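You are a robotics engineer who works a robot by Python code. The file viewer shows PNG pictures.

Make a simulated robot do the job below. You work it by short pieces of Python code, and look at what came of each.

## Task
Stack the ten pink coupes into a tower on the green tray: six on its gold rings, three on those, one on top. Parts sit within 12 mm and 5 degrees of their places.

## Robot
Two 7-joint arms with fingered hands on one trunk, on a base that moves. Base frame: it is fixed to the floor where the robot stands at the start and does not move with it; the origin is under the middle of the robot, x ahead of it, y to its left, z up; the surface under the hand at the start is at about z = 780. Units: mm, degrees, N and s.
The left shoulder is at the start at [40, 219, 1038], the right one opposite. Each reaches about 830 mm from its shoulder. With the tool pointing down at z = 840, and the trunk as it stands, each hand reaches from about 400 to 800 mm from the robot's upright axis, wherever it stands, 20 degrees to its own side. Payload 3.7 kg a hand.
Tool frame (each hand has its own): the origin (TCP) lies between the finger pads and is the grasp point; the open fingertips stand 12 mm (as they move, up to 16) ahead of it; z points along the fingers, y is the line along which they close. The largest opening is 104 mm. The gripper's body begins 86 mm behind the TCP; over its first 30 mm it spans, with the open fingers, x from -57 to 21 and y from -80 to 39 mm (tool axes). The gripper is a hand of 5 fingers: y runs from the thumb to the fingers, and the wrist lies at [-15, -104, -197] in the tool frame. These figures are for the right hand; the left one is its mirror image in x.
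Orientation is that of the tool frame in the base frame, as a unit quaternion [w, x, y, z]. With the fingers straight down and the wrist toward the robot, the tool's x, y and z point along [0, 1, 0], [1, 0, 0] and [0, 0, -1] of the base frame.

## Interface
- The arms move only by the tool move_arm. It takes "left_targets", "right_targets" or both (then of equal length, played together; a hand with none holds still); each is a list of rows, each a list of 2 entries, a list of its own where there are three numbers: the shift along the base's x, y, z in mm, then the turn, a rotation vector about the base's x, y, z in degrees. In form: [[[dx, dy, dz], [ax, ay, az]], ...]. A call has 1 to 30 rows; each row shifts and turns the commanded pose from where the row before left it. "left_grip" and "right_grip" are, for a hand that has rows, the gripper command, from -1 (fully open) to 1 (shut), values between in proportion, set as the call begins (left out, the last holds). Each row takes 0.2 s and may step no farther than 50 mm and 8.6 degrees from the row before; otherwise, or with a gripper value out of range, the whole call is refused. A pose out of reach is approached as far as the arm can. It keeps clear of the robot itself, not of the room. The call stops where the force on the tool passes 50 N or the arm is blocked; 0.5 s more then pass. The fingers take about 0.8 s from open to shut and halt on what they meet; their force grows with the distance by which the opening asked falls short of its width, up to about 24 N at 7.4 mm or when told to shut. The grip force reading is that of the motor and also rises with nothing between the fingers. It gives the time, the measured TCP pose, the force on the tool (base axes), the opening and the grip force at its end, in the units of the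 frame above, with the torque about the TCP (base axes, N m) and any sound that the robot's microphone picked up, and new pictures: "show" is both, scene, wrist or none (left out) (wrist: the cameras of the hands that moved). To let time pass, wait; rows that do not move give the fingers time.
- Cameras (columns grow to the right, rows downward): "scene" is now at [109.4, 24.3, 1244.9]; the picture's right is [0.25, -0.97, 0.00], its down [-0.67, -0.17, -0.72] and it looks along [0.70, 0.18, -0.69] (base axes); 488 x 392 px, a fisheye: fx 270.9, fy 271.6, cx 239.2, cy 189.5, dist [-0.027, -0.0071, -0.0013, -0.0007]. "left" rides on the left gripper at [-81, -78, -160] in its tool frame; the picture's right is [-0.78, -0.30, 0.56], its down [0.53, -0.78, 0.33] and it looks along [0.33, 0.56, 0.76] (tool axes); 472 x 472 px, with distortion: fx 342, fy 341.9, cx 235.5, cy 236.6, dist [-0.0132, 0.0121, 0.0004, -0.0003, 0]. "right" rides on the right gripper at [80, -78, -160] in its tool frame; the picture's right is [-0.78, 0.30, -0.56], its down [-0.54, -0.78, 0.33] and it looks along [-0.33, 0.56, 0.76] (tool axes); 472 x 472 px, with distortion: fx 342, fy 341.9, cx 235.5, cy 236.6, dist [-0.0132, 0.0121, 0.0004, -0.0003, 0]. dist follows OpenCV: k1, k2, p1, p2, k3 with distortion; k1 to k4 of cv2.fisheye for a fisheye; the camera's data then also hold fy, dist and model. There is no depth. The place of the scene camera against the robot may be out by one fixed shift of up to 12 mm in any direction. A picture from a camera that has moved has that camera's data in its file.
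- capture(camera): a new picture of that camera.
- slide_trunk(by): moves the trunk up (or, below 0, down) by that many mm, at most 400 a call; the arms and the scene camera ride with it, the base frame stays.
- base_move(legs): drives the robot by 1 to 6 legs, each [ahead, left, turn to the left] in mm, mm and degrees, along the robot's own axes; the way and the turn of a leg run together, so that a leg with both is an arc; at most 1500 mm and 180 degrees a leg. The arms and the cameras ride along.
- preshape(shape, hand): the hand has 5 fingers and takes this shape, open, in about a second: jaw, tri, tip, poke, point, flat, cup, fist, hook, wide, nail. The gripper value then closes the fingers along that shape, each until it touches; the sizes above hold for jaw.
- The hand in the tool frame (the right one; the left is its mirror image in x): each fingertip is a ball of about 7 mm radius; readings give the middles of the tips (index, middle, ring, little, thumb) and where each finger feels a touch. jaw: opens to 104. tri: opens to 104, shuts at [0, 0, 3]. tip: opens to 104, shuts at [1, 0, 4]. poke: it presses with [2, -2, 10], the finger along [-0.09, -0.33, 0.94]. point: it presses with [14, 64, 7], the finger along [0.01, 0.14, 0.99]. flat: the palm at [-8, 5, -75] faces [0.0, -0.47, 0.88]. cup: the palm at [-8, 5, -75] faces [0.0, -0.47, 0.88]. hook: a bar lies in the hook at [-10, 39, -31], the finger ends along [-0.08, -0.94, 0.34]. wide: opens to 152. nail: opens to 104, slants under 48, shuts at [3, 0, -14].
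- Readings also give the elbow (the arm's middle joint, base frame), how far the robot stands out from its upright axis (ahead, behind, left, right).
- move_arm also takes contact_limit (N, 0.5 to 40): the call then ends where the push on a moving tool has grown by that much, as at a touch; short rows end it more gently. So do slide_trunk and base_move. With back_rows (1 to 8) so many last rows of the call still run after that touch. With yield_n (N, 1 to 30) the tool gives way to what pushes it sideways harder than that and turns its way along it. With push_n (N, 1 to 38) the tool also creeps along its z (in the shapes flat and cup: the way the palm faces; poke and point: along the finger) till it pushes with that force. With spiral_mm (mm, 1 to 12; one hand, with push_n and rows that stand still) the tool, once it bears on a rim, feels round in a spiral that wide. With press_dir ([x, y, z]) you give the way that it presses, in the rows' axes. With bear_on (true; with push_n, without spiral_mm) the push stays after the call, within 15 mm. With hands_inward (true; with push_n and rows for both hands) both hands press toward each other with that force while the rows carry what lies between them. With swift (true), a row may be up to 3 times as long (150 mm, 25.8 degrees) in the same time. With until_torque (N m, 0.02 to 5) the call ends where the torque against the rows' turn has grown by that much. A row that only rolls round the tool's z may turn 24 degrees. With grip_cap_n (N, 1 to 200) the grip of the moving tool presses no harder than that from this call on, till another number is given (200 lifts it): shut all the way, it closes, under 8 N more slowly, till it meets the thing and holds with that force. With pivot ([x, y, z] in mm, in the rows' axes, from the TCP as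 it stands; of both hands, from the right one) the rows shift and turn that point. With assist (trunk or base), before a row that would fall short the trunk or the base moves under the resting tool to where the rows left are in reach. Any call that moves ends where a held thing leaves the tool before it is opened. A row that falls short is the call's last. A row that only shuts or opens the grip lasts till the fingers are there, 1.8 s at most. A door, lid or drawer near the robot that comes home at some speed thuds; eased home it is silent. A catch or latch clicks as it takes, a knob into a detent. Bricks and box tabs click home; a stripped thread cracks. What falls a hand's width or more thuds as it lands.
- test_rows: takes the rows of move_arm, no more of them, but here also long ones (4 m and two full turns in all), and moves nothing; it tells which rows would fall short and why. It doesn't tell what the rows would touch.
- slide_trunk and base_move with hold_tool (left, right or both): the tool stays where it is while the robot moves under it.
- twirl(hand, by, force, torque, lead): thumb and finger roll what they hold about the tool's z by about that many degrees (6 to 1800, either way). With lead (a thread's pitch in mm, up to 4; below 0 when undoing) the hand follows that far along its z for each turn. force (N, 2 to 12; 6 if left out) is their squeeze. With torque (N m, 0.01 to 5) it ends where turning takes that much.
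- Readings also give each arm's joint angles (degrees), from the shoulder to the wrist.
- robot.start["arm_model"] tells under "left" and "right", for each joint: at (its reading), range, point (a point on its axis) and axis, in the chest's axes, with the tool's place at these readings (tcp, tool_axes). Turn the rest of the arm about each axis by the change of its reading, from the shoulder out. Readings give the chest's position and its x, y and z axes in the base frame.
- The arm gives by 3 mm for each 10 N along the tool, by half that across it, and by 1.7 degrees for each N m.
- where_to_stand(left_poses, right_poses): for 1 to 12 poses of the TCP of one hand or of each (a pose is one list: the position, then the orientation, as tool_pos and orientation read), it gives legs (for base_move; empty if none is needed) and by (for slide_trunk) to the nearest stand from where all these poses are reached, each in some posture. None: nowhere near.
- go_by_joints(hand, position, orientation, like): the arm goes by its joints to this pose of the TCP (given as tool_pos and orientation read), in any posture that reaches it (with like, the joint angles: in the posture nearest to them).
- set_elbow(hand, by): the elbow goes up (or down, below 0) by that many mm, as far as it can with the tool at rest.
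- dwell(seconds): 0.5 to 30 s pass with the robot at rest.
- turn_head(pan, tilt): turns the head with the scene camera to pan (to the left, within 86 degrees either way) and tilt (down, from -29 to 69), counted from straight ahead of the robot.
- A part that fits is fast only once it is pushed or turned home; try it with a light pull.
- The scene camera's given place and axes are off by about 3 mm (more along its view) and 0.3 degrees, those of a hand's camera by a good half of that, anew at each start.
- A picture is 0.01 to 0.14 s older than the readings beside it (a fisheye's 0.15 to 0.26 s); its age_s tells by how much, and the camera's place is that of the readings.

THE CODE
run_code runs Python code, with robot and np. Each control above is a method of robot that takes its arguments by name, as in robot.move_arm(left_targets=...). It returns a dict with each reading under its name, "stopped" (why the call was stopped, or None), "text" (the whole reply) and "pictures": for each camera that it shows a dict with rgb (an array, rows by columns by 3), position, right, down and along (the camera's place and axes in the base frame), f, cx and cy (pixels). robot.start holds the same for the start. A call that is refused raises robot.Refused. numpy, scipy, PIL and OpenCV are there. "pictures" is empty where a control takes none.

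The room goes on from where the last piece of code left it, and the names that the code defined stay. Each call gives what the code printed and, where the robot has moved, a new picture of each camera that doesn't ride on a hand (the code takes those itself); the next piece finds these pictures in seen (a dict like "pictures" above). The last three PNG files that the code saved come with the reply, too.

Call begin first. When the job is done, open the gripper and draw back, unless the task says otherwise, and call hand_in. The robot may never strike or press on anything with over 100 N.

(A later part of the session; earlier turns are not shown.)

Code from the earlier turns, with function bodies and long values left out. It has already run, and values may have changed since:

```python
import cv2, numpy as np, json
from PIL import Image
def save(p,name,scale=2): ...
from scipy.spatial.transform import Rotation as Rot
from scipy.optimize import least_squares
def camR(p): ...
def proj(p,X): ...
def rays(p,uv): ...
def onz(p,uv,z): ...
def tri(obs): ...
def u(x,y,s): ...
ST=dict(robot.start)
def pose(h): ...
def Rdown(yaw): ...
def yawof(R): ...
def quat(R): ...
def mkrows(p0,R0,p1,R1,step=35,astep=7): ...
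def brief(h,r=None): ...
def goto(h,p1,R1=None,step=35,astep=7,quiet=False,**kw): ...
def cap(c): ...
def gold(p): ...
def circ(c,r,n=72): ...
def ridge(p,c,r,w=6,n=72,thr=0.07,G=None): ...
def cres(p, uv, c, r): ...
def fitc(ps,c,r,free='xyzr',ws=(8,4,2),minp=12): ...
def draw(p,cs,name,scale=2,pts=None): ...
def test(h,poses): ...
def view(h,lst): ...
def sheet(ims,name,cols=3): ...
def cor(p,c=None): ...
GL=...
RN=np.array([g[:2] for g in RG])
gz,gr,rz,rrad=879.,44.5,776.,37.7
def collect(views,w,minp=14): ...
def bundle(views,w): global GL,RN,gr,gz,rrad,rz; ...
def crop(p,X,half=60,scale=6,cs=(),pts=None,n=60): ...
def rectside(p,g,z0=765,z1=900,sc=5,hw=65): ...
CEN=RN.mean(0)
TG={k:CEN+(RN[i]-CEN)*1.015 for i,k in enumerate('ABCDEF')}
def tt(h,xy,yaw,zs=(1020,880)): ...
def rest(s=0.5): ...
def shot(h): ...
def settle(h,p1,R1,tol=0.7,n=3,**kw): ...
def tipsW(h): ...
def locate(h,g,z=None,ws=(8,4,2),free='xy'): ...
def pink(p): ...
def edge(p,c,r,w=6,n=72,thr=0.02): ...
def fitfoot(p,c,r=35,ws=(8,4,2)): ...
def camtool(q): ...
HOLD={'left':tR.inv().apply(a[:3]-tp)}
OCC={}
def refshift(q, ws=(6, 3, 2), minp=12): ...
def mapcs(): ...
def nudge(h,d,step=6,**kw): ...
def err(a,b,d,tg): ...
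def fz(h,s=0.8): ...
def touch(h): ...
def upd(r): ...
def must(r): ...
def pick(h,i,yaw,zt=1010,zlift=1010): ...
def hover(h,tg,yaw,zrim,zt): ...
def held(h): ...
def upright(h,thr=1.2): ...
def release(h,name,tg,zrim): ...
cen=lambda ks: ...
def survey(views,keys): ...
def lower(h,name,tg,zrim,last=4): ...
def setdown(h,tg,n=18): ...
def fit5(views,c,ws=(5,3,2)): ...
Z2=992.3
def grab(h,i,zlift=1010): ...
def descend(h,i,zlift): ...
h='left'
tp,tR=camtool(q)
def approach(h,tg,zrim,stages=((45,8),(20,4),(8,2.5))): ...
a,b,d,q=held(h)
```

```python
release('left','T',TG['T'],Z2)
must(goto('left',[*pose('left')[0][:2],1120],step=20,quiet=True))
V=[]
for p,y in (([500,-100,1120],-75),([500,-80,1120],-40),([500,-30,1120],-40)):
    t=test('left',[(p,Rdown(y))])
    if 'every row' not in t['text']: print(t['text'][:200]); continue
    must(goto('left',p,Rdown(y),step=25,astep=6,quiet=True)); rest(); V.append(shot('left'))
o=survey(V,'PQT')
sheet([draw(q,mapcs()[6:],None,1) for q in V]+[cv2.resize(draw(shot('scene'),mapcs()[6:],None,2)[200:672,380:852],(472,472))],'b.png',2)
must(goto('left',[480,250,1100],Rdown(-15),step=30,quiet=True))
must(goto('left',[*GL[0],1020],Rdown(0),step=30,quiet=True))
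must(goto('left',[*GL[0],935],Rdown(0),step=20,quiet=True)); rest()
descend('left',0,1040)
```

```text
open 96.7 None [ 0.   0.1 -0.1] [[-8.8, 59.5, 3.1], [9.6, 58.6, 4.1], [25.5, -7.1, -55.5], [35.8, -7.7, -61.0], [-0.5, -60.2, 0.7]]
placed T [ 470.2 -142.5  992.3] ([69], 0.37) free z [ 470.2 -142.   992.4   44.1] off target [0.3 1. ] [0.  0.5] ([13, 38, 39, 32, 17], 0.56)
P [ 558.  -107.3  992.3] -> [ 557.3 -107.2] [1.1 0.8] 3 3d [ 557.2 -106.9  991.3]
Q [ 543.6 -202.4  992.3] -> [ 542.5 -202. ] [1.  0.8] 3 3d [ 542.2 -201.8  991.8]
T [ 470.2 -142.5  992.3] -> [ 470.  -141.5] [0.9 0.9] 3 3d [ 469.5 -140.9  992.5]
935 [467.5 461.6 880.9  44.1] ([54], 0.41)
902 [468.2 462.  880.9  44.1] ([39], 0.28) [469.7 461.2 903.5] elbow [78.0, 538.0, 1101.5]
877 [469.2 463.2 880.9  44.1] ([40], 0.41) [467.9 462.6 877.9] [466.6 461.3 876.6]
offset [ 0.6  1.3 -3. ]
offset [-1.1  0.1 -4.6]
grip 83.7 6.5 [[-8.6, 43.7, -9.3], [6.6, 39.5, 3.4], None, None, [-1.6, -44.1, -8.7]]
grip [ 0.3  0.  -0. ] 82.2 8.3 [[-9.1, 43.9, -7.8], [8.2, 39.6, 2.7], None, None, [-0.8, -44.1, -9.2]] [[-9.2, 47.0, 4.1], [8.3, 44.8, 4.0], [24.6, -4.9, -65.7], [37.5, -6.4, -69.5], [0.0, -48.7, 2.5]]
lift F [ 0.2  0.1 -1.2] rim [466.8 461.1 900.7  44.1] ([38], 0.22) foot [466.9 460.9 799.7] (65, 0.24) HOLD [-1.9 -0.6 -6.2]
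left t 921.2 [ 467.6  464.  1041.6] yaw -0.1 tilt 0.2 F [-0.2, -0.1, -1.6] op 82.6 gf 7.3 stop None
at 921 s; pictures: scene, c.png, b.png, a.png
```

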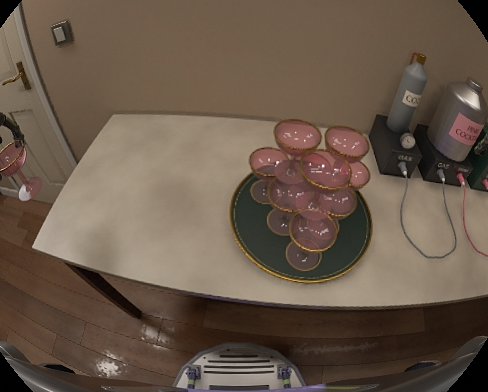

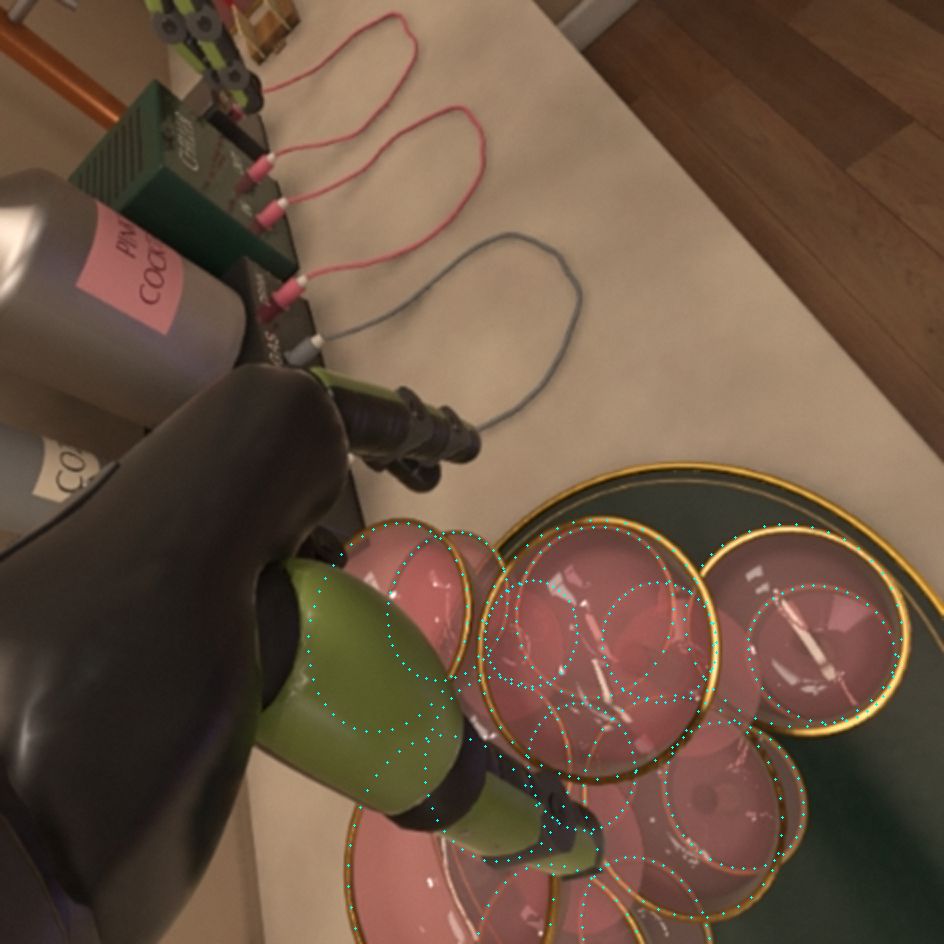

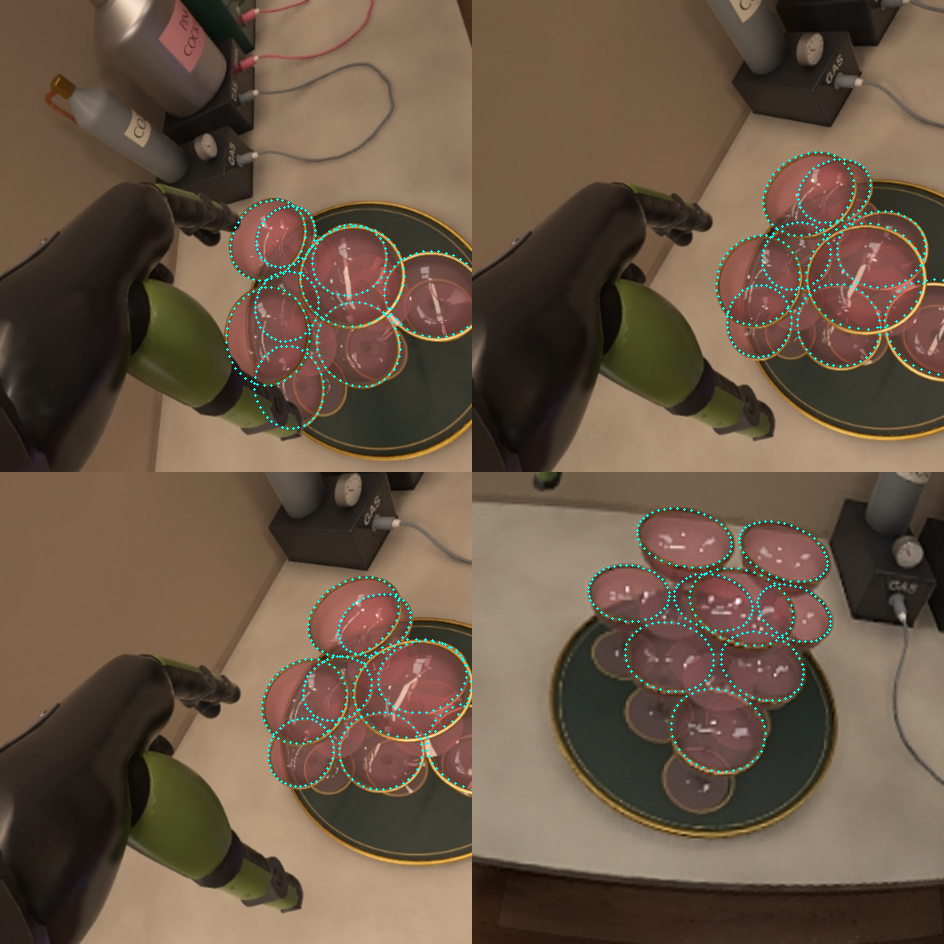

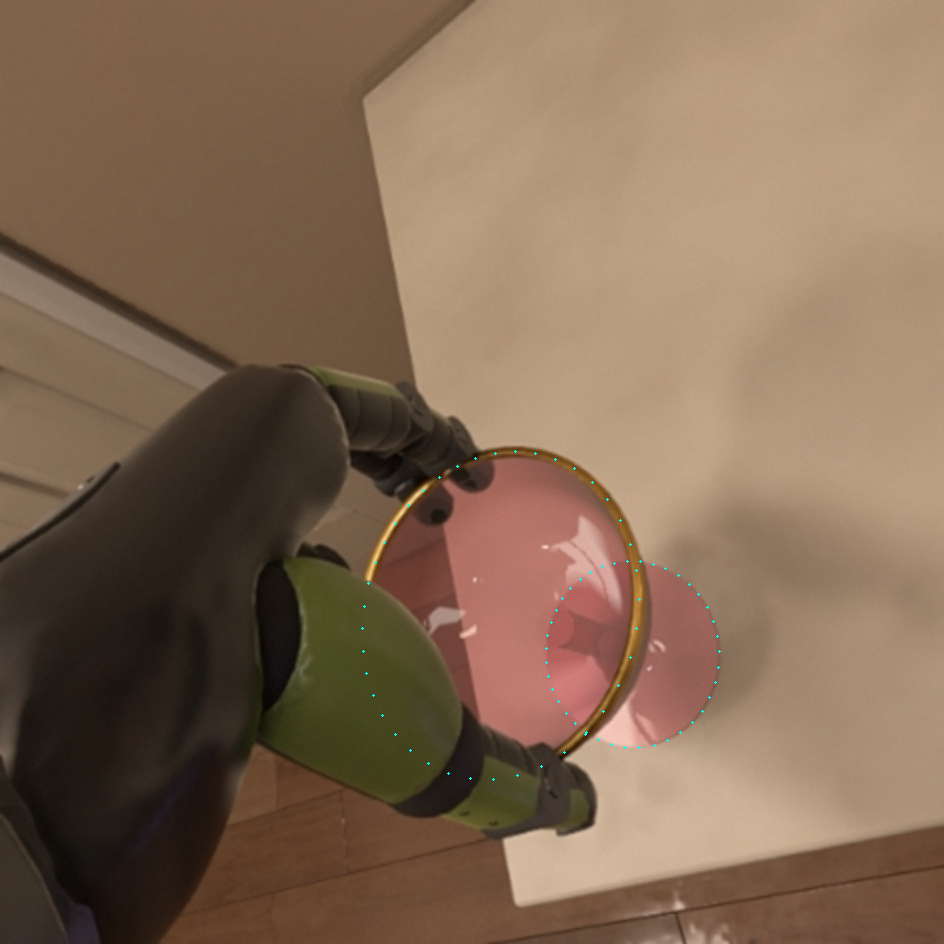

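```python
for k in 'PQT': OCC[k][:2]=(OCC[k][:2]+o[k])/2
TG['X']=(cen('PQT')*2+CEN)/3; print(TG['X'],cen('PQT'),CEN); Z3=1096.8
must(goto(h,[490,200,1150],Rdown(-45),step=20,astep=4)); rest()
a,b,d,q=held(h); tp,tR=camtool(q); a2,_=fitc([q],a[:3],gr,'xyz',ws=(3,2)); HOLD[h]=(HOLD[h]+tR.inv().apply(a2[:3]-tp))/2; print(HOLD[h],a[:2]-b[:2])
hover(h,TG['X'],-45,Z3,1150)
a,b,d,q=approach(h,TG['X'],Z3,stages=((25,4),(8,2.5)))
```

```text
[ 524.3 -150.9] [ 523.6 -150.5] [ 525.7 -151.8]
left t 927.3 [ 490.9  199.3 1148.9] yaw -44.8 tilt 0.2 F [0.2, 0.7, -1.7] op 84.5 gf 7.7 stop None
 rim [ 490.8  197.6 1155.8] ([40], 0.37) foot [ 490.4  196.9 1054.8] (65, 0.22) shift [ 0.8 -2.2] ([12, 38, 48, 25, 72, 29], 0.31) dev [ 0.7 -0.   0. ] dev3 [ 1.9 -0.5 -1.7]
[-1.4  0.2 -5.4] [0.4 0.7]
left t 933.4 [ 523.9 -148.3 1148.8] yaw -44.8 tilt 0.3 F [0.2, -0.2, -1.4] op 82.5 gf 8.4 stop None
 rim [ 524.7 -149.1 1154.1] ([42], 0.58) foot [ 521.3 -152.3 1053.1] (35, 0.49) shift [0.2 0.2] ([34, 35, 34, 21, 38, 18, 55], 0.5) dev [0.9 0.4 0. ] dev3 [ 3.8 -0.9 -4.3]
err [ 1.5 -0.1] elbow [368.0, 209.0, 1266.9] [119.6, 1.1, -84.5, 71.0, 98.5, -71.8, 30.5]
 rim [ 524.6 -149.4 1154.2] ([42], 0.52) foot [ 521.4 -151.  1053.2] (42, 0.87) shift [0.3 0.3] ([35, 35, 33, 20, 39, 20, 54], 0.56) dev [ 0.8 -0.   0. ] dev3 [ 2.7 -1.  -3.1]
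 rim [ 525.4 -150.8 1124. ] ([42], 0.19) foot [ 524.1 -150.6 1023. ] (46, 0.78) shift [0.  0.6] ([35, 32, 32, 21, 37, 19, 53], 0.58) dev [0.7 0.1 0. ] dev3 [ 1.  -0.  -0.4]
25 err [-1.1  0.6] lean [ 1.3 -0.2]
 rim [ 526.  -150.3 1103.7] ([42], 0.49) foot [ 523.4 -151.2 1002.7] (36, 0.83) shift [0.7 1. ] ([33, 37, 28, 20, 35, 22, 52], 0.59) dev [0.6 0.1 0. ] dev3 [ 2.1 -0.6 -2.4]
8 err [-1.   0.4] lean [2.6 0.9]
 rim [ 523.8 -150.  1105. ] ([41], 0.41) foot [ 521.6 -151.  1004. ] (30, 0.81) shift [-0.3  0.5] ([33, 37, 26, 22, 36, 19, 51], 0.6) dev [0.5 0.1 0. ] dev3 [ 2.  -0.6 -2.2]
err [ 0.3 -0.5] lean [2.2 1. ]
at 950 s; pictures: scene, b.png
```

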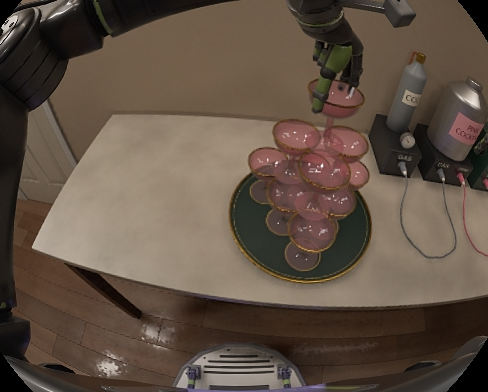

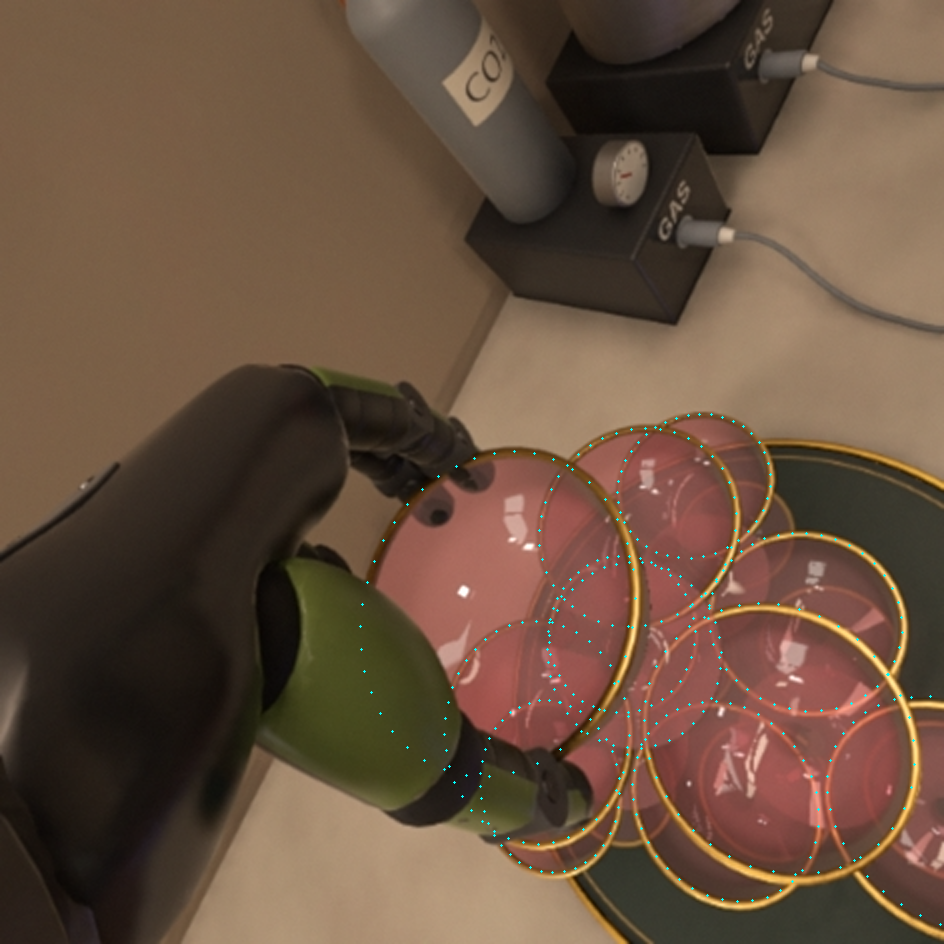

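```python
must(nudge(h,[0.8,0,-3.0],step=1)); rest(); a,b,d,q=held(h); print('err',err(a,None,d,TG['X']),'lean',a[:2]-b[:2])
assert np.linalg.norm(err(a,None,d,TG['X']))<3
setdown(h,TG['X'])
Image.fromarray(crop(shot('scene'),[*TG['X'],1010],85,5)).save('a.png')
```

```text
rim [ 524.6 -150.8 1100.9] ([42], 0.73) foot [ 519.4 -152.6  999.9] (28, 0.59) shift [-0.7  0.1] ([33, 37, 27, 22, 35, 21, 50], 0.48) dev [ 1.3 -0.   0. ] dev3 [ 4.  -1.3 -4.3]
err [-1.1 -0.1] lean [5.3 1.8]
free [ 0.1 -0.1 -1.2]
  [ 525.4 -150.  1094.1] [ 0.1 -0.3 -1.4]
  [ 525.4 -150.  1094.1] [-0.1  0.  -1.4]
  [ 523.4 -148.8 1094.2] [ 0.2  0.2 -1.4]
  [ 523.4 -148.9 1094.2] [-0.  -0.1 -1.6]
  [ 525.  -149.6 1092.3] [ 0.2  0.2 -1.7]
  [ 524.8 -148.8 1093. ] [ 0.   0.3 -1.1]
  [ 524.8 -148.8 1093. ] [ 0.3  0.  -1.2]
  [ 524.9 -149.1 1092.7] [-0.3 -0.1 -0.4]
  [ 523.7 -149.7 1091.6] [-0.3  0.2  1.8]
 rim [ 524.  -151.4 1097. ] ([42], 0.21) foot [ 522.4 -151.6  996. ] (35, 0.93) shift [-0.3 -0.5] ([31, 42, 25, 24, 39, 22, 64], 0.52) dev [0.4 0.  0. ] dev3 [ 0.8 -0.2 -0.6]
down err [-0.  0.] z 1096.976303525073
at 973 s; pictures: scene, b.png, a.png
```

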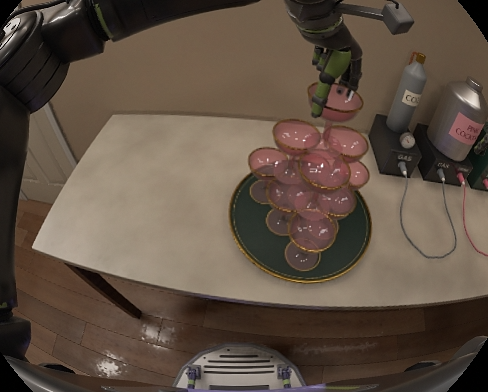

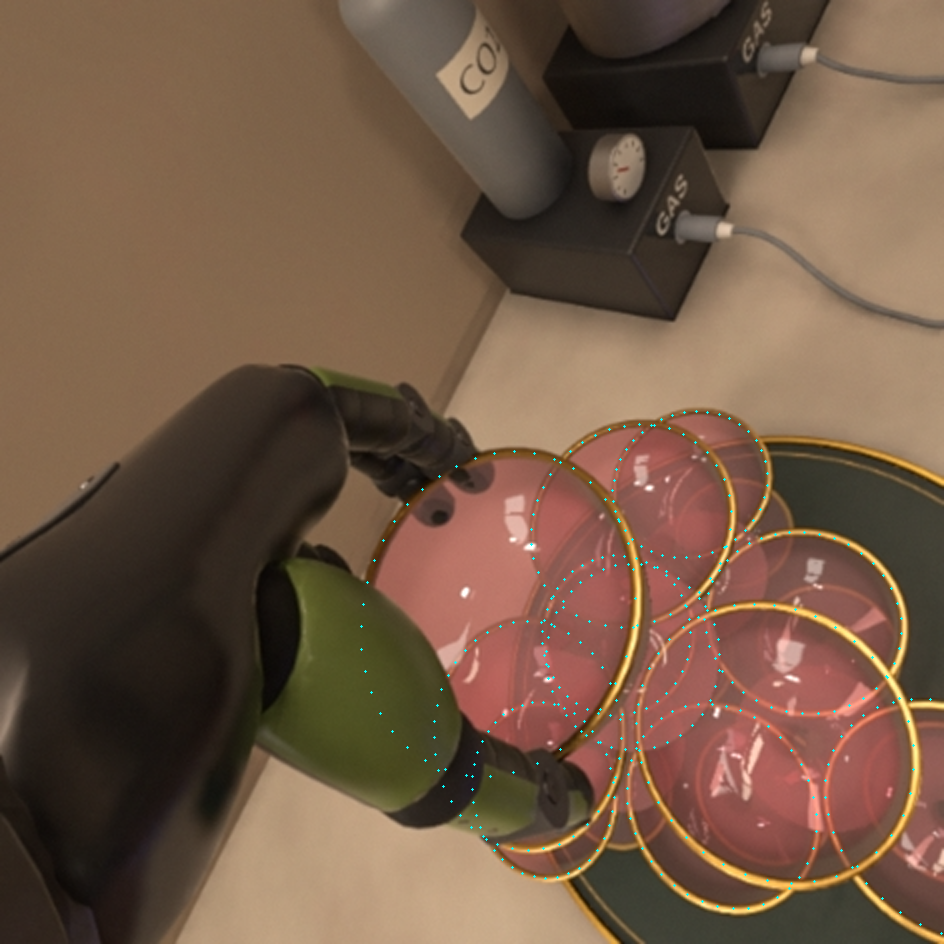

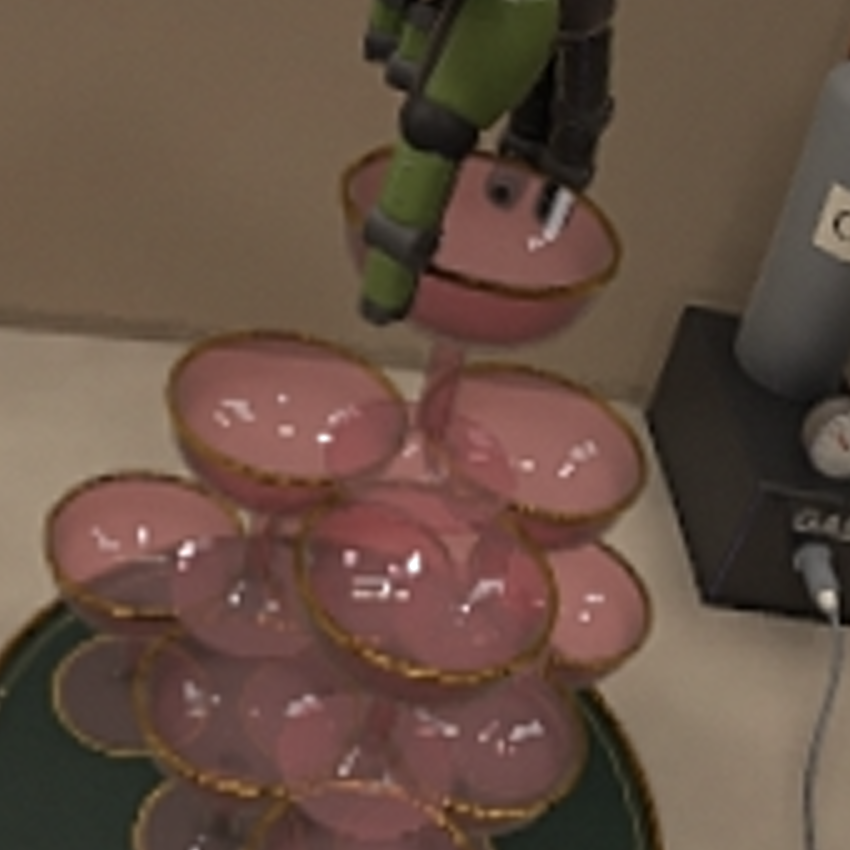

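```python
release('left','X',TG['X'],Z3)
V=[shot('left')]
for p,y in (([510,-20,1170],-55),([500,100,1130],-70),([470,200,1060],-70)):
    t=test('left',[(p,Rdown(y))])
    if 'every row' not in t['text']: print(t['text'][:200]); continue
    must(goto('left',p,Rdown(y),step=22,astep=5,quiet=True)); rest(); V.append(shot('left'))
rest(10); V.append(shot('left')); s=shot('scene')
o=survey(V+[s],'ABCDEFPQTX')
ideal={k:RN[i] for i,k in enumerate('ABCDEF')}
for k,ks in (('P','ABD'),('Q','BCE'),('T','DEF'),('X','ABCDEF')): ideal[k]=np.mean([ideal[j] for j in ks],0)
print({k:round(float(np.linalg.norm(o[k]-ideal[k])),1) for k in o})
draw(V[-1],mapcs()[6:],'b.png',2); draw(s,mapcs()[6:],'a.png',3);
```

```text
open 96.0 None [ 0.   0.  -0.1] [[-7.7, 59.1, 2.5], [9.3, 58.5, 3.5], [24.8, -7.6, -55.9], [36.3, -8.4, -61.4], [0.6, -59.8, 2.1]]
placed X [ 524.  -150.7 1096.8] ([70], 0.13) free z [ 524.3 -150.  1096.6   44.1] off target [-0.3  0.2] [0.1 0.7] ([30, 40, 34, 41, 18, 62], 0.46)
A [592.7 -66.1 887.6] -> [591.7 -65.7] [0.2 0.4] 4 3d [591.9 -65.9 887.3]
B [ 579.7 -158.8  887.6] -> [ 579.7 -158.8] None 0 3d None
C [ 565.3 -252.4  887.6] -> [ 565.3 -251.4] [0. 0.] 1 3d [ 572.2 -261.2  859.7]
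D [ 503.7 -100.1  887.6] -> [503.5 -99.3] [0.  0.3] 5 3d [503.5 -99.6 887.2]
E [ 491.  -194.9  887.6] -> [ 489.6 -194.8] [0. 0.] 1 3d [ 489.1 -195.   888.8]
F [ 418.1 -135.8  887.6] -> [ 417.8 -133.6] [0.7 0.9] 4 3d [ 418.2 -135.3  885.3]
P [ 557.6 -107.3  992.3] -> [ 557.  -107.8] [0.4 0.7] 5 3d [ 557.1 -107.6  992.3]
Q [ 543.  -202.2  992.3] -> [ 543.3 -202.1] [0.2 0.3] 2 3d [ 543.  -202.   992.2]
T [ 470.1 -142.   992.3] -> [ 469.8 -141.5] [0.6 0.8] 4 3d [ 470.1 -141.3  992. ]
X [ 524.  -150.7 1096.8] -> [ 523.5 -150.9] [0.5 0.9] 4 3d [ 523.5 -150.3 1097.1]
{'A': 1.5, 'B': 0.9, 'C': 0.6, 'D': 3.3, 'E': 3.0, 'F': 3.9, 'P': 2.5, 'Q': 2.5, 'T': 3.9, 'X': 2.4}
at 1007 s; pictures: scene, c.png, b.png, a.png
```

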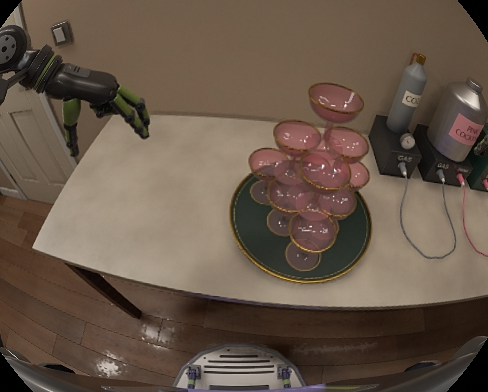

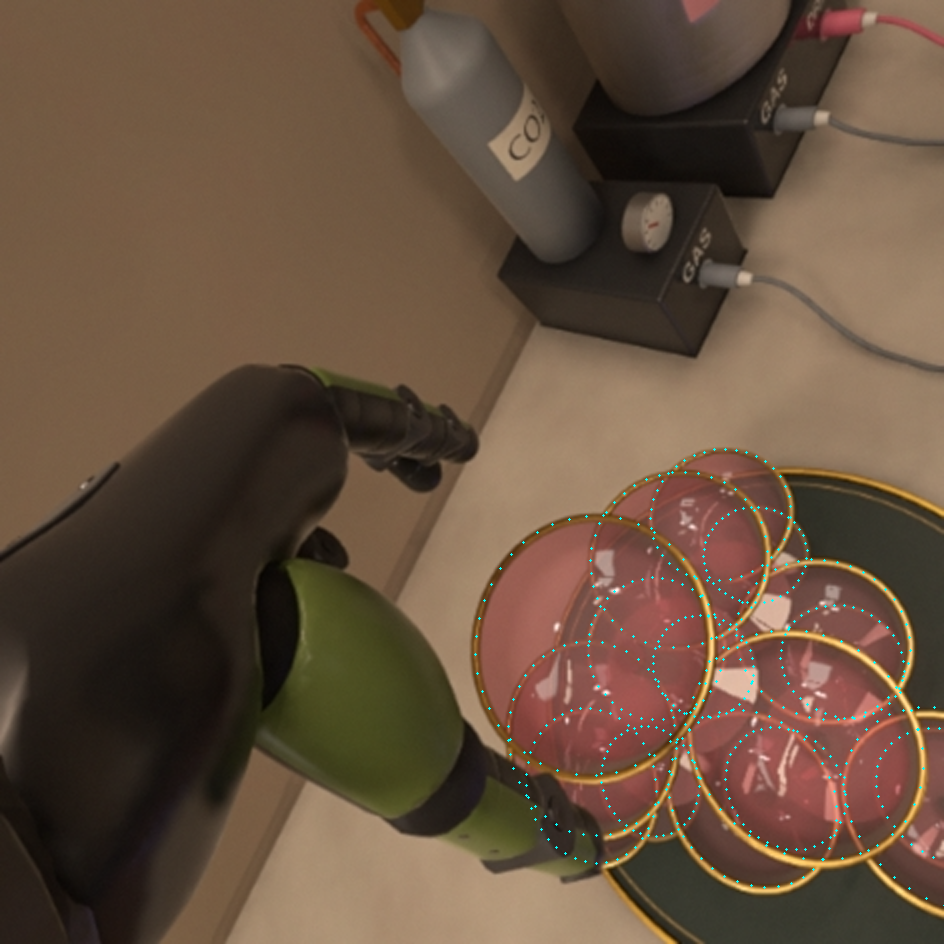

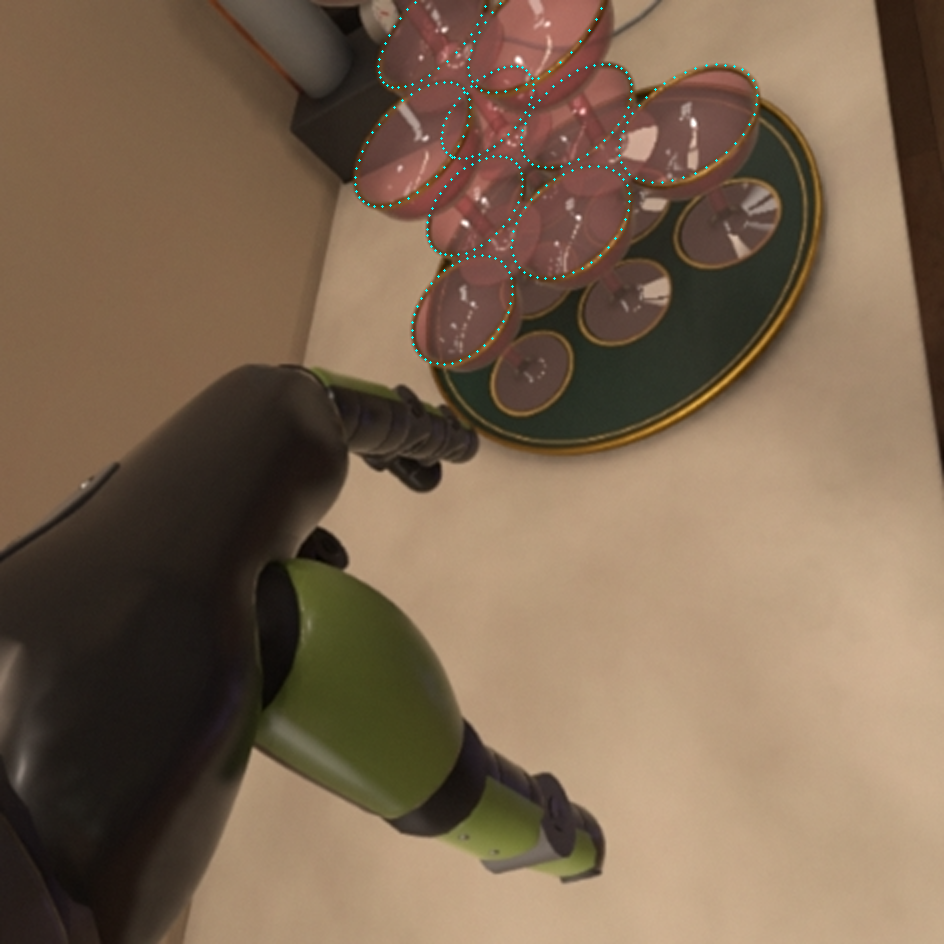

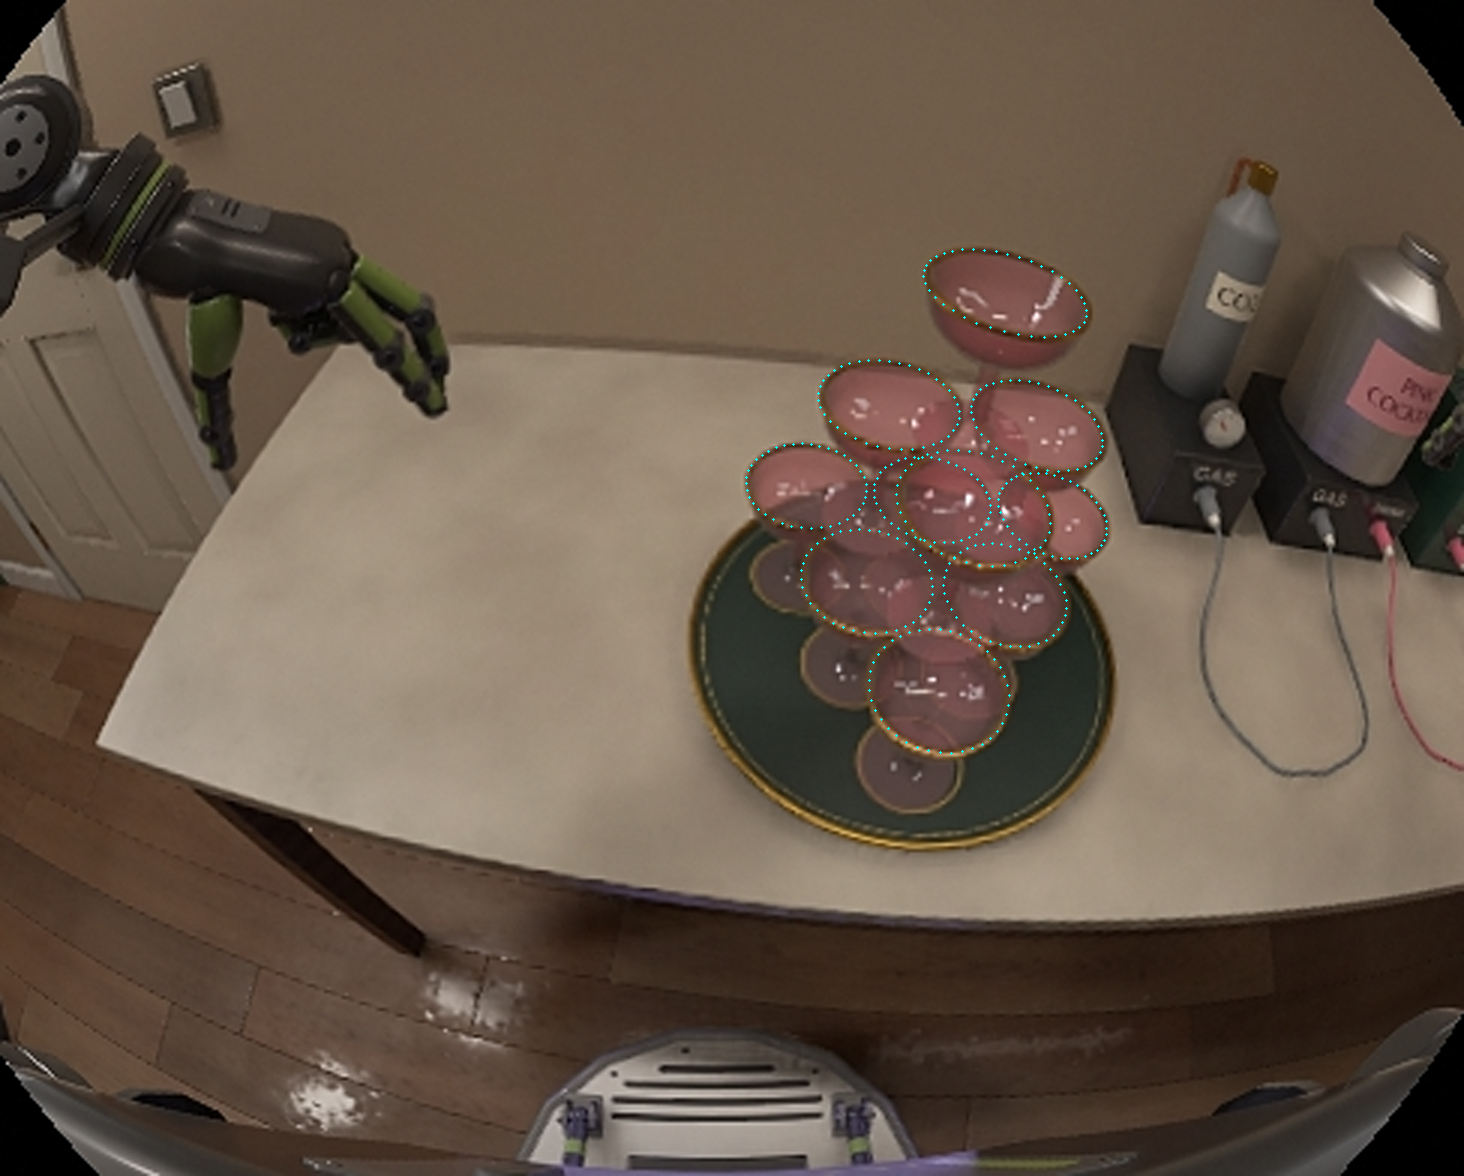

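```python
brief('right'); VRr=[]
for p,y in (([430,-400,1090],50),([470,-380,1130],75)):
    t=test('right',[(p,Rdown(y))])
    if 'every row' not in t['text']: print(t['text'][:200]); continue
    must(goto('right',p,Rdown(y),step=20,astep=5,quiet=True)); rest(); VRr.append(shot('right'))
o2=survey(VRr,'BCEQX')
def tiltfit(views,c):
    ob=[(p,ridge(p,c,gr,3)) for p in views]; ob=[x for x in ob if len(x[1])>=15]
    def f(v):
        R=Rot.from_rotvec([v[3],v[4],0]); out=[]
        for p,uv in ob:
            q=dict(p); q['position']=R.inv().apply(p['position']-v[:3])
            for k in ('right','down','along'): q[k]=R.inv().apply(p[k])
            out.append(cres(q,uv,[0,0,0],gr))
        return np.concatenate(out)
    s=least_squares(f,[*c,0,0],loss='cauchy',f_scale=0.7); return s.x[:3],round(float(np.degrees(np.hypot(*s.x[3:]))),1),len(ob)
for k in 'ABCDEFPQTX':
    try:
        c,tl,n=tiltfit(V+VRr+[s],OCC[k]); print(k,c,'off',round(float(np.linalg.norm(c[:2]-ideal[k])),1),'tilt',tl,'views',n)
    except Exception as ex: print(k,'no fit')
sheet([draw(q,mapcs()[6:],None,2) for q in VRr],'a.png',2)
must(goto('right',[380,-450,1090],Rdown(0),step=22,astep=5)); must(goto('left',[420,330,1080],Rdown(-20),step=22,astep=5)); rest(3)
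```

```text
right t 1006.4 [ 390.8 -450.  1078.1] yaw -9.8 tilt 0.1 F [1.0, 0.2, -0.3] op 97.2 gf 0.1 stop None
B [ 579.7 -158.8  887.6] -> [ 579.7 -158.8] None 0 3d None
C [ 565.3 -252.4  887.6] -> [ 563.3 -253.6] [0.3 1.1] 2 3d [ 562.1 -255.4  890.7]
E [ 491.  -194.9  887.6] -> [ 488.6 -196.4] [0.1 1. ] 2 3d [ 488.5 -196.4  888.3]
Q [ 543.  -202.2  992.3] -> [ 541.  -203.9] [0.3 1. ] 2 3d [ 541.5 -203.   991.9]
X [ 524.  -150.7 1096.8] -> [ 522.2 -151.6] [0.8 1.3] 2 3d [ 522.4 -151.4 1095.9]
A [591.6 -65.8 888. ] off 1.4 tilt 1.3 views 5
B [ 575.6 -161.6  891.4] off 4.1 tilt 0.6 views 2
C [ 565.2 -252.8  885. ] off 1.7 tilt 1.7 views 5
D [503.5 -99.7 887.4] off 3.0 tilt 0.6 views 8
E [ 489.9 -195.3  885.8] off 2.8 tilt 0.2 views 8
F [ 418.1 -134.5  886.1] off 3.0 tilt 0.6 views 7
P [ 557.2 -107.8  992.2] off 2.3 tilt 0.6 views 8
Q [ 542.9 -202.6  991.2] off 3.0 tilt 0.7 views 8
T [ 469.8 -141.6  991.5] off 3.9 tilt 0.6 views 8
X [ 523.5 -150.7 1096.5] off 2.5 tilt 0.6 views 6
right t 1021.7 [ 379.2 -452.3 1090.2] yaw -0.1 tilt 0.4 F [-0.5, 0.6, 0.9] op 97.2 gf 0.1 stop None
left t 1025.1 [ 416.5  329.6 1078.5] yaw -20.0 tilt 0.4 F [0.6, 0.3, 0.2] op 96.0 gf 0.1 stop None
at 1028 s; pictures: scene, a.png
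```

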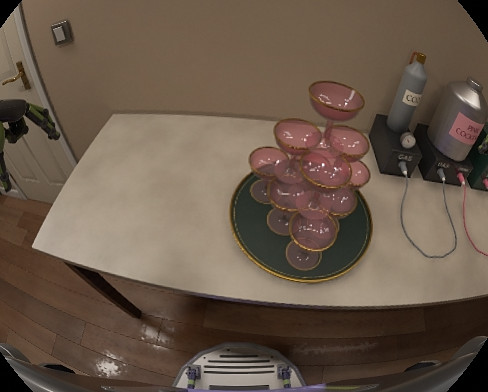

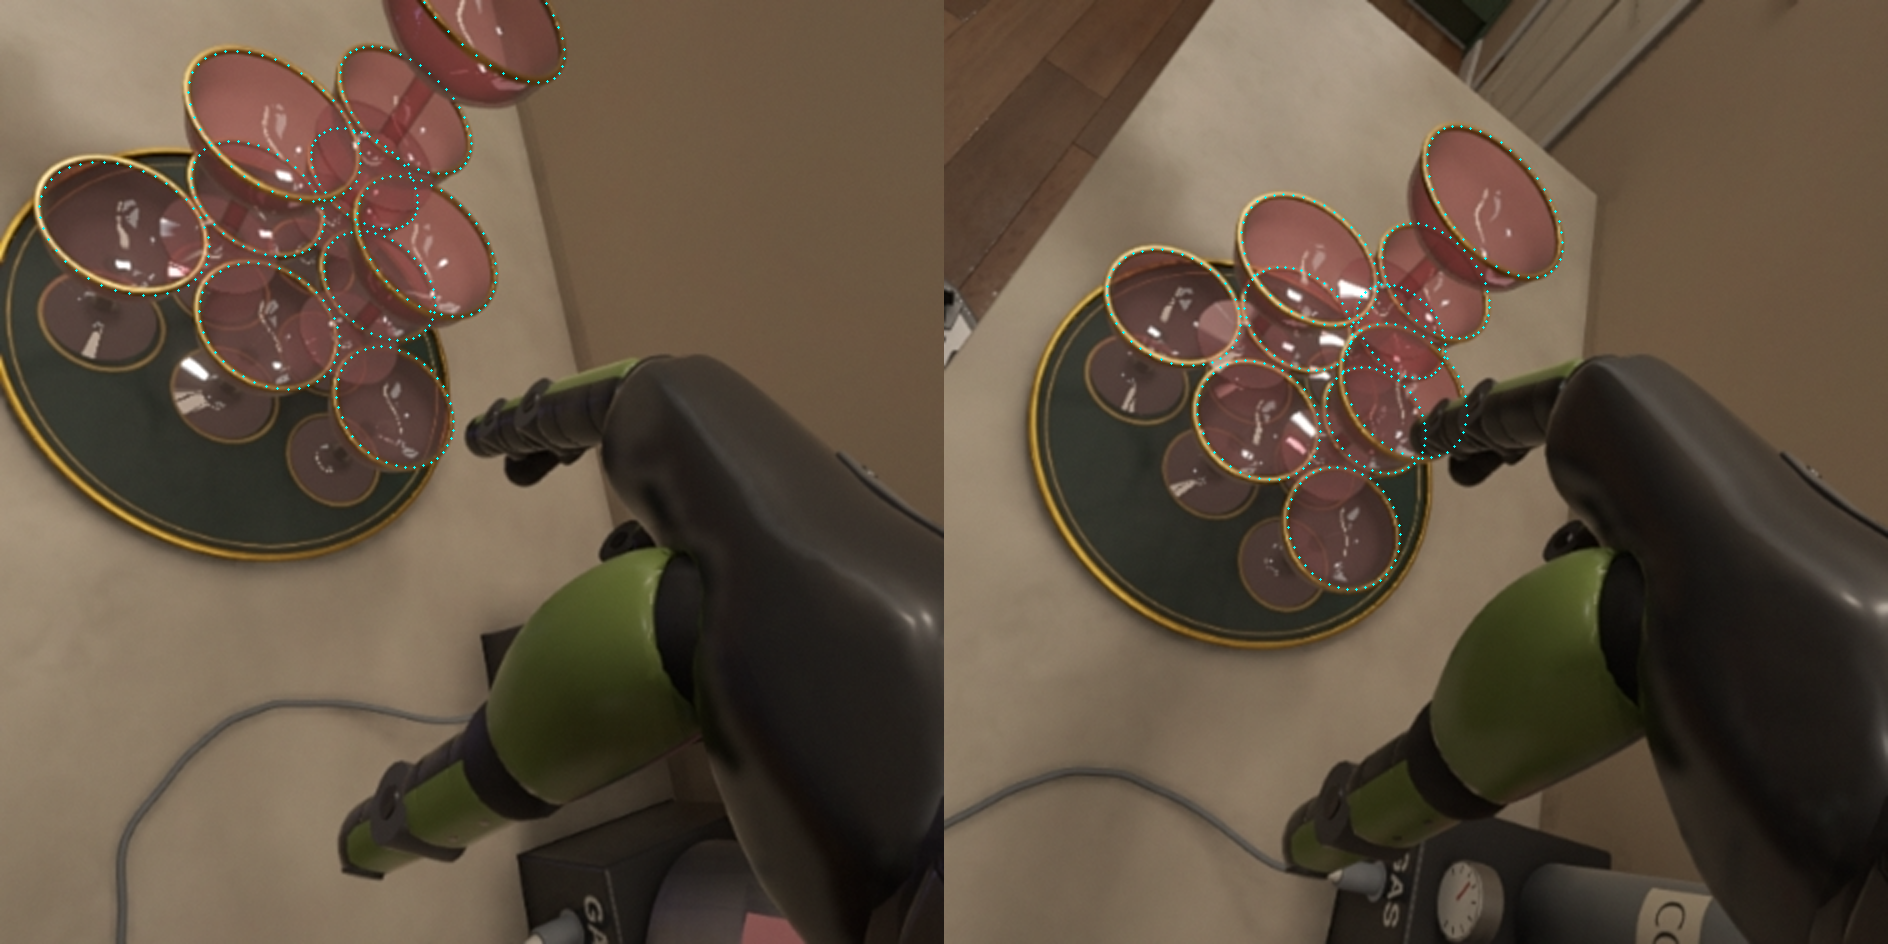

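Request:
hand_in()

```text
Handed in.
```

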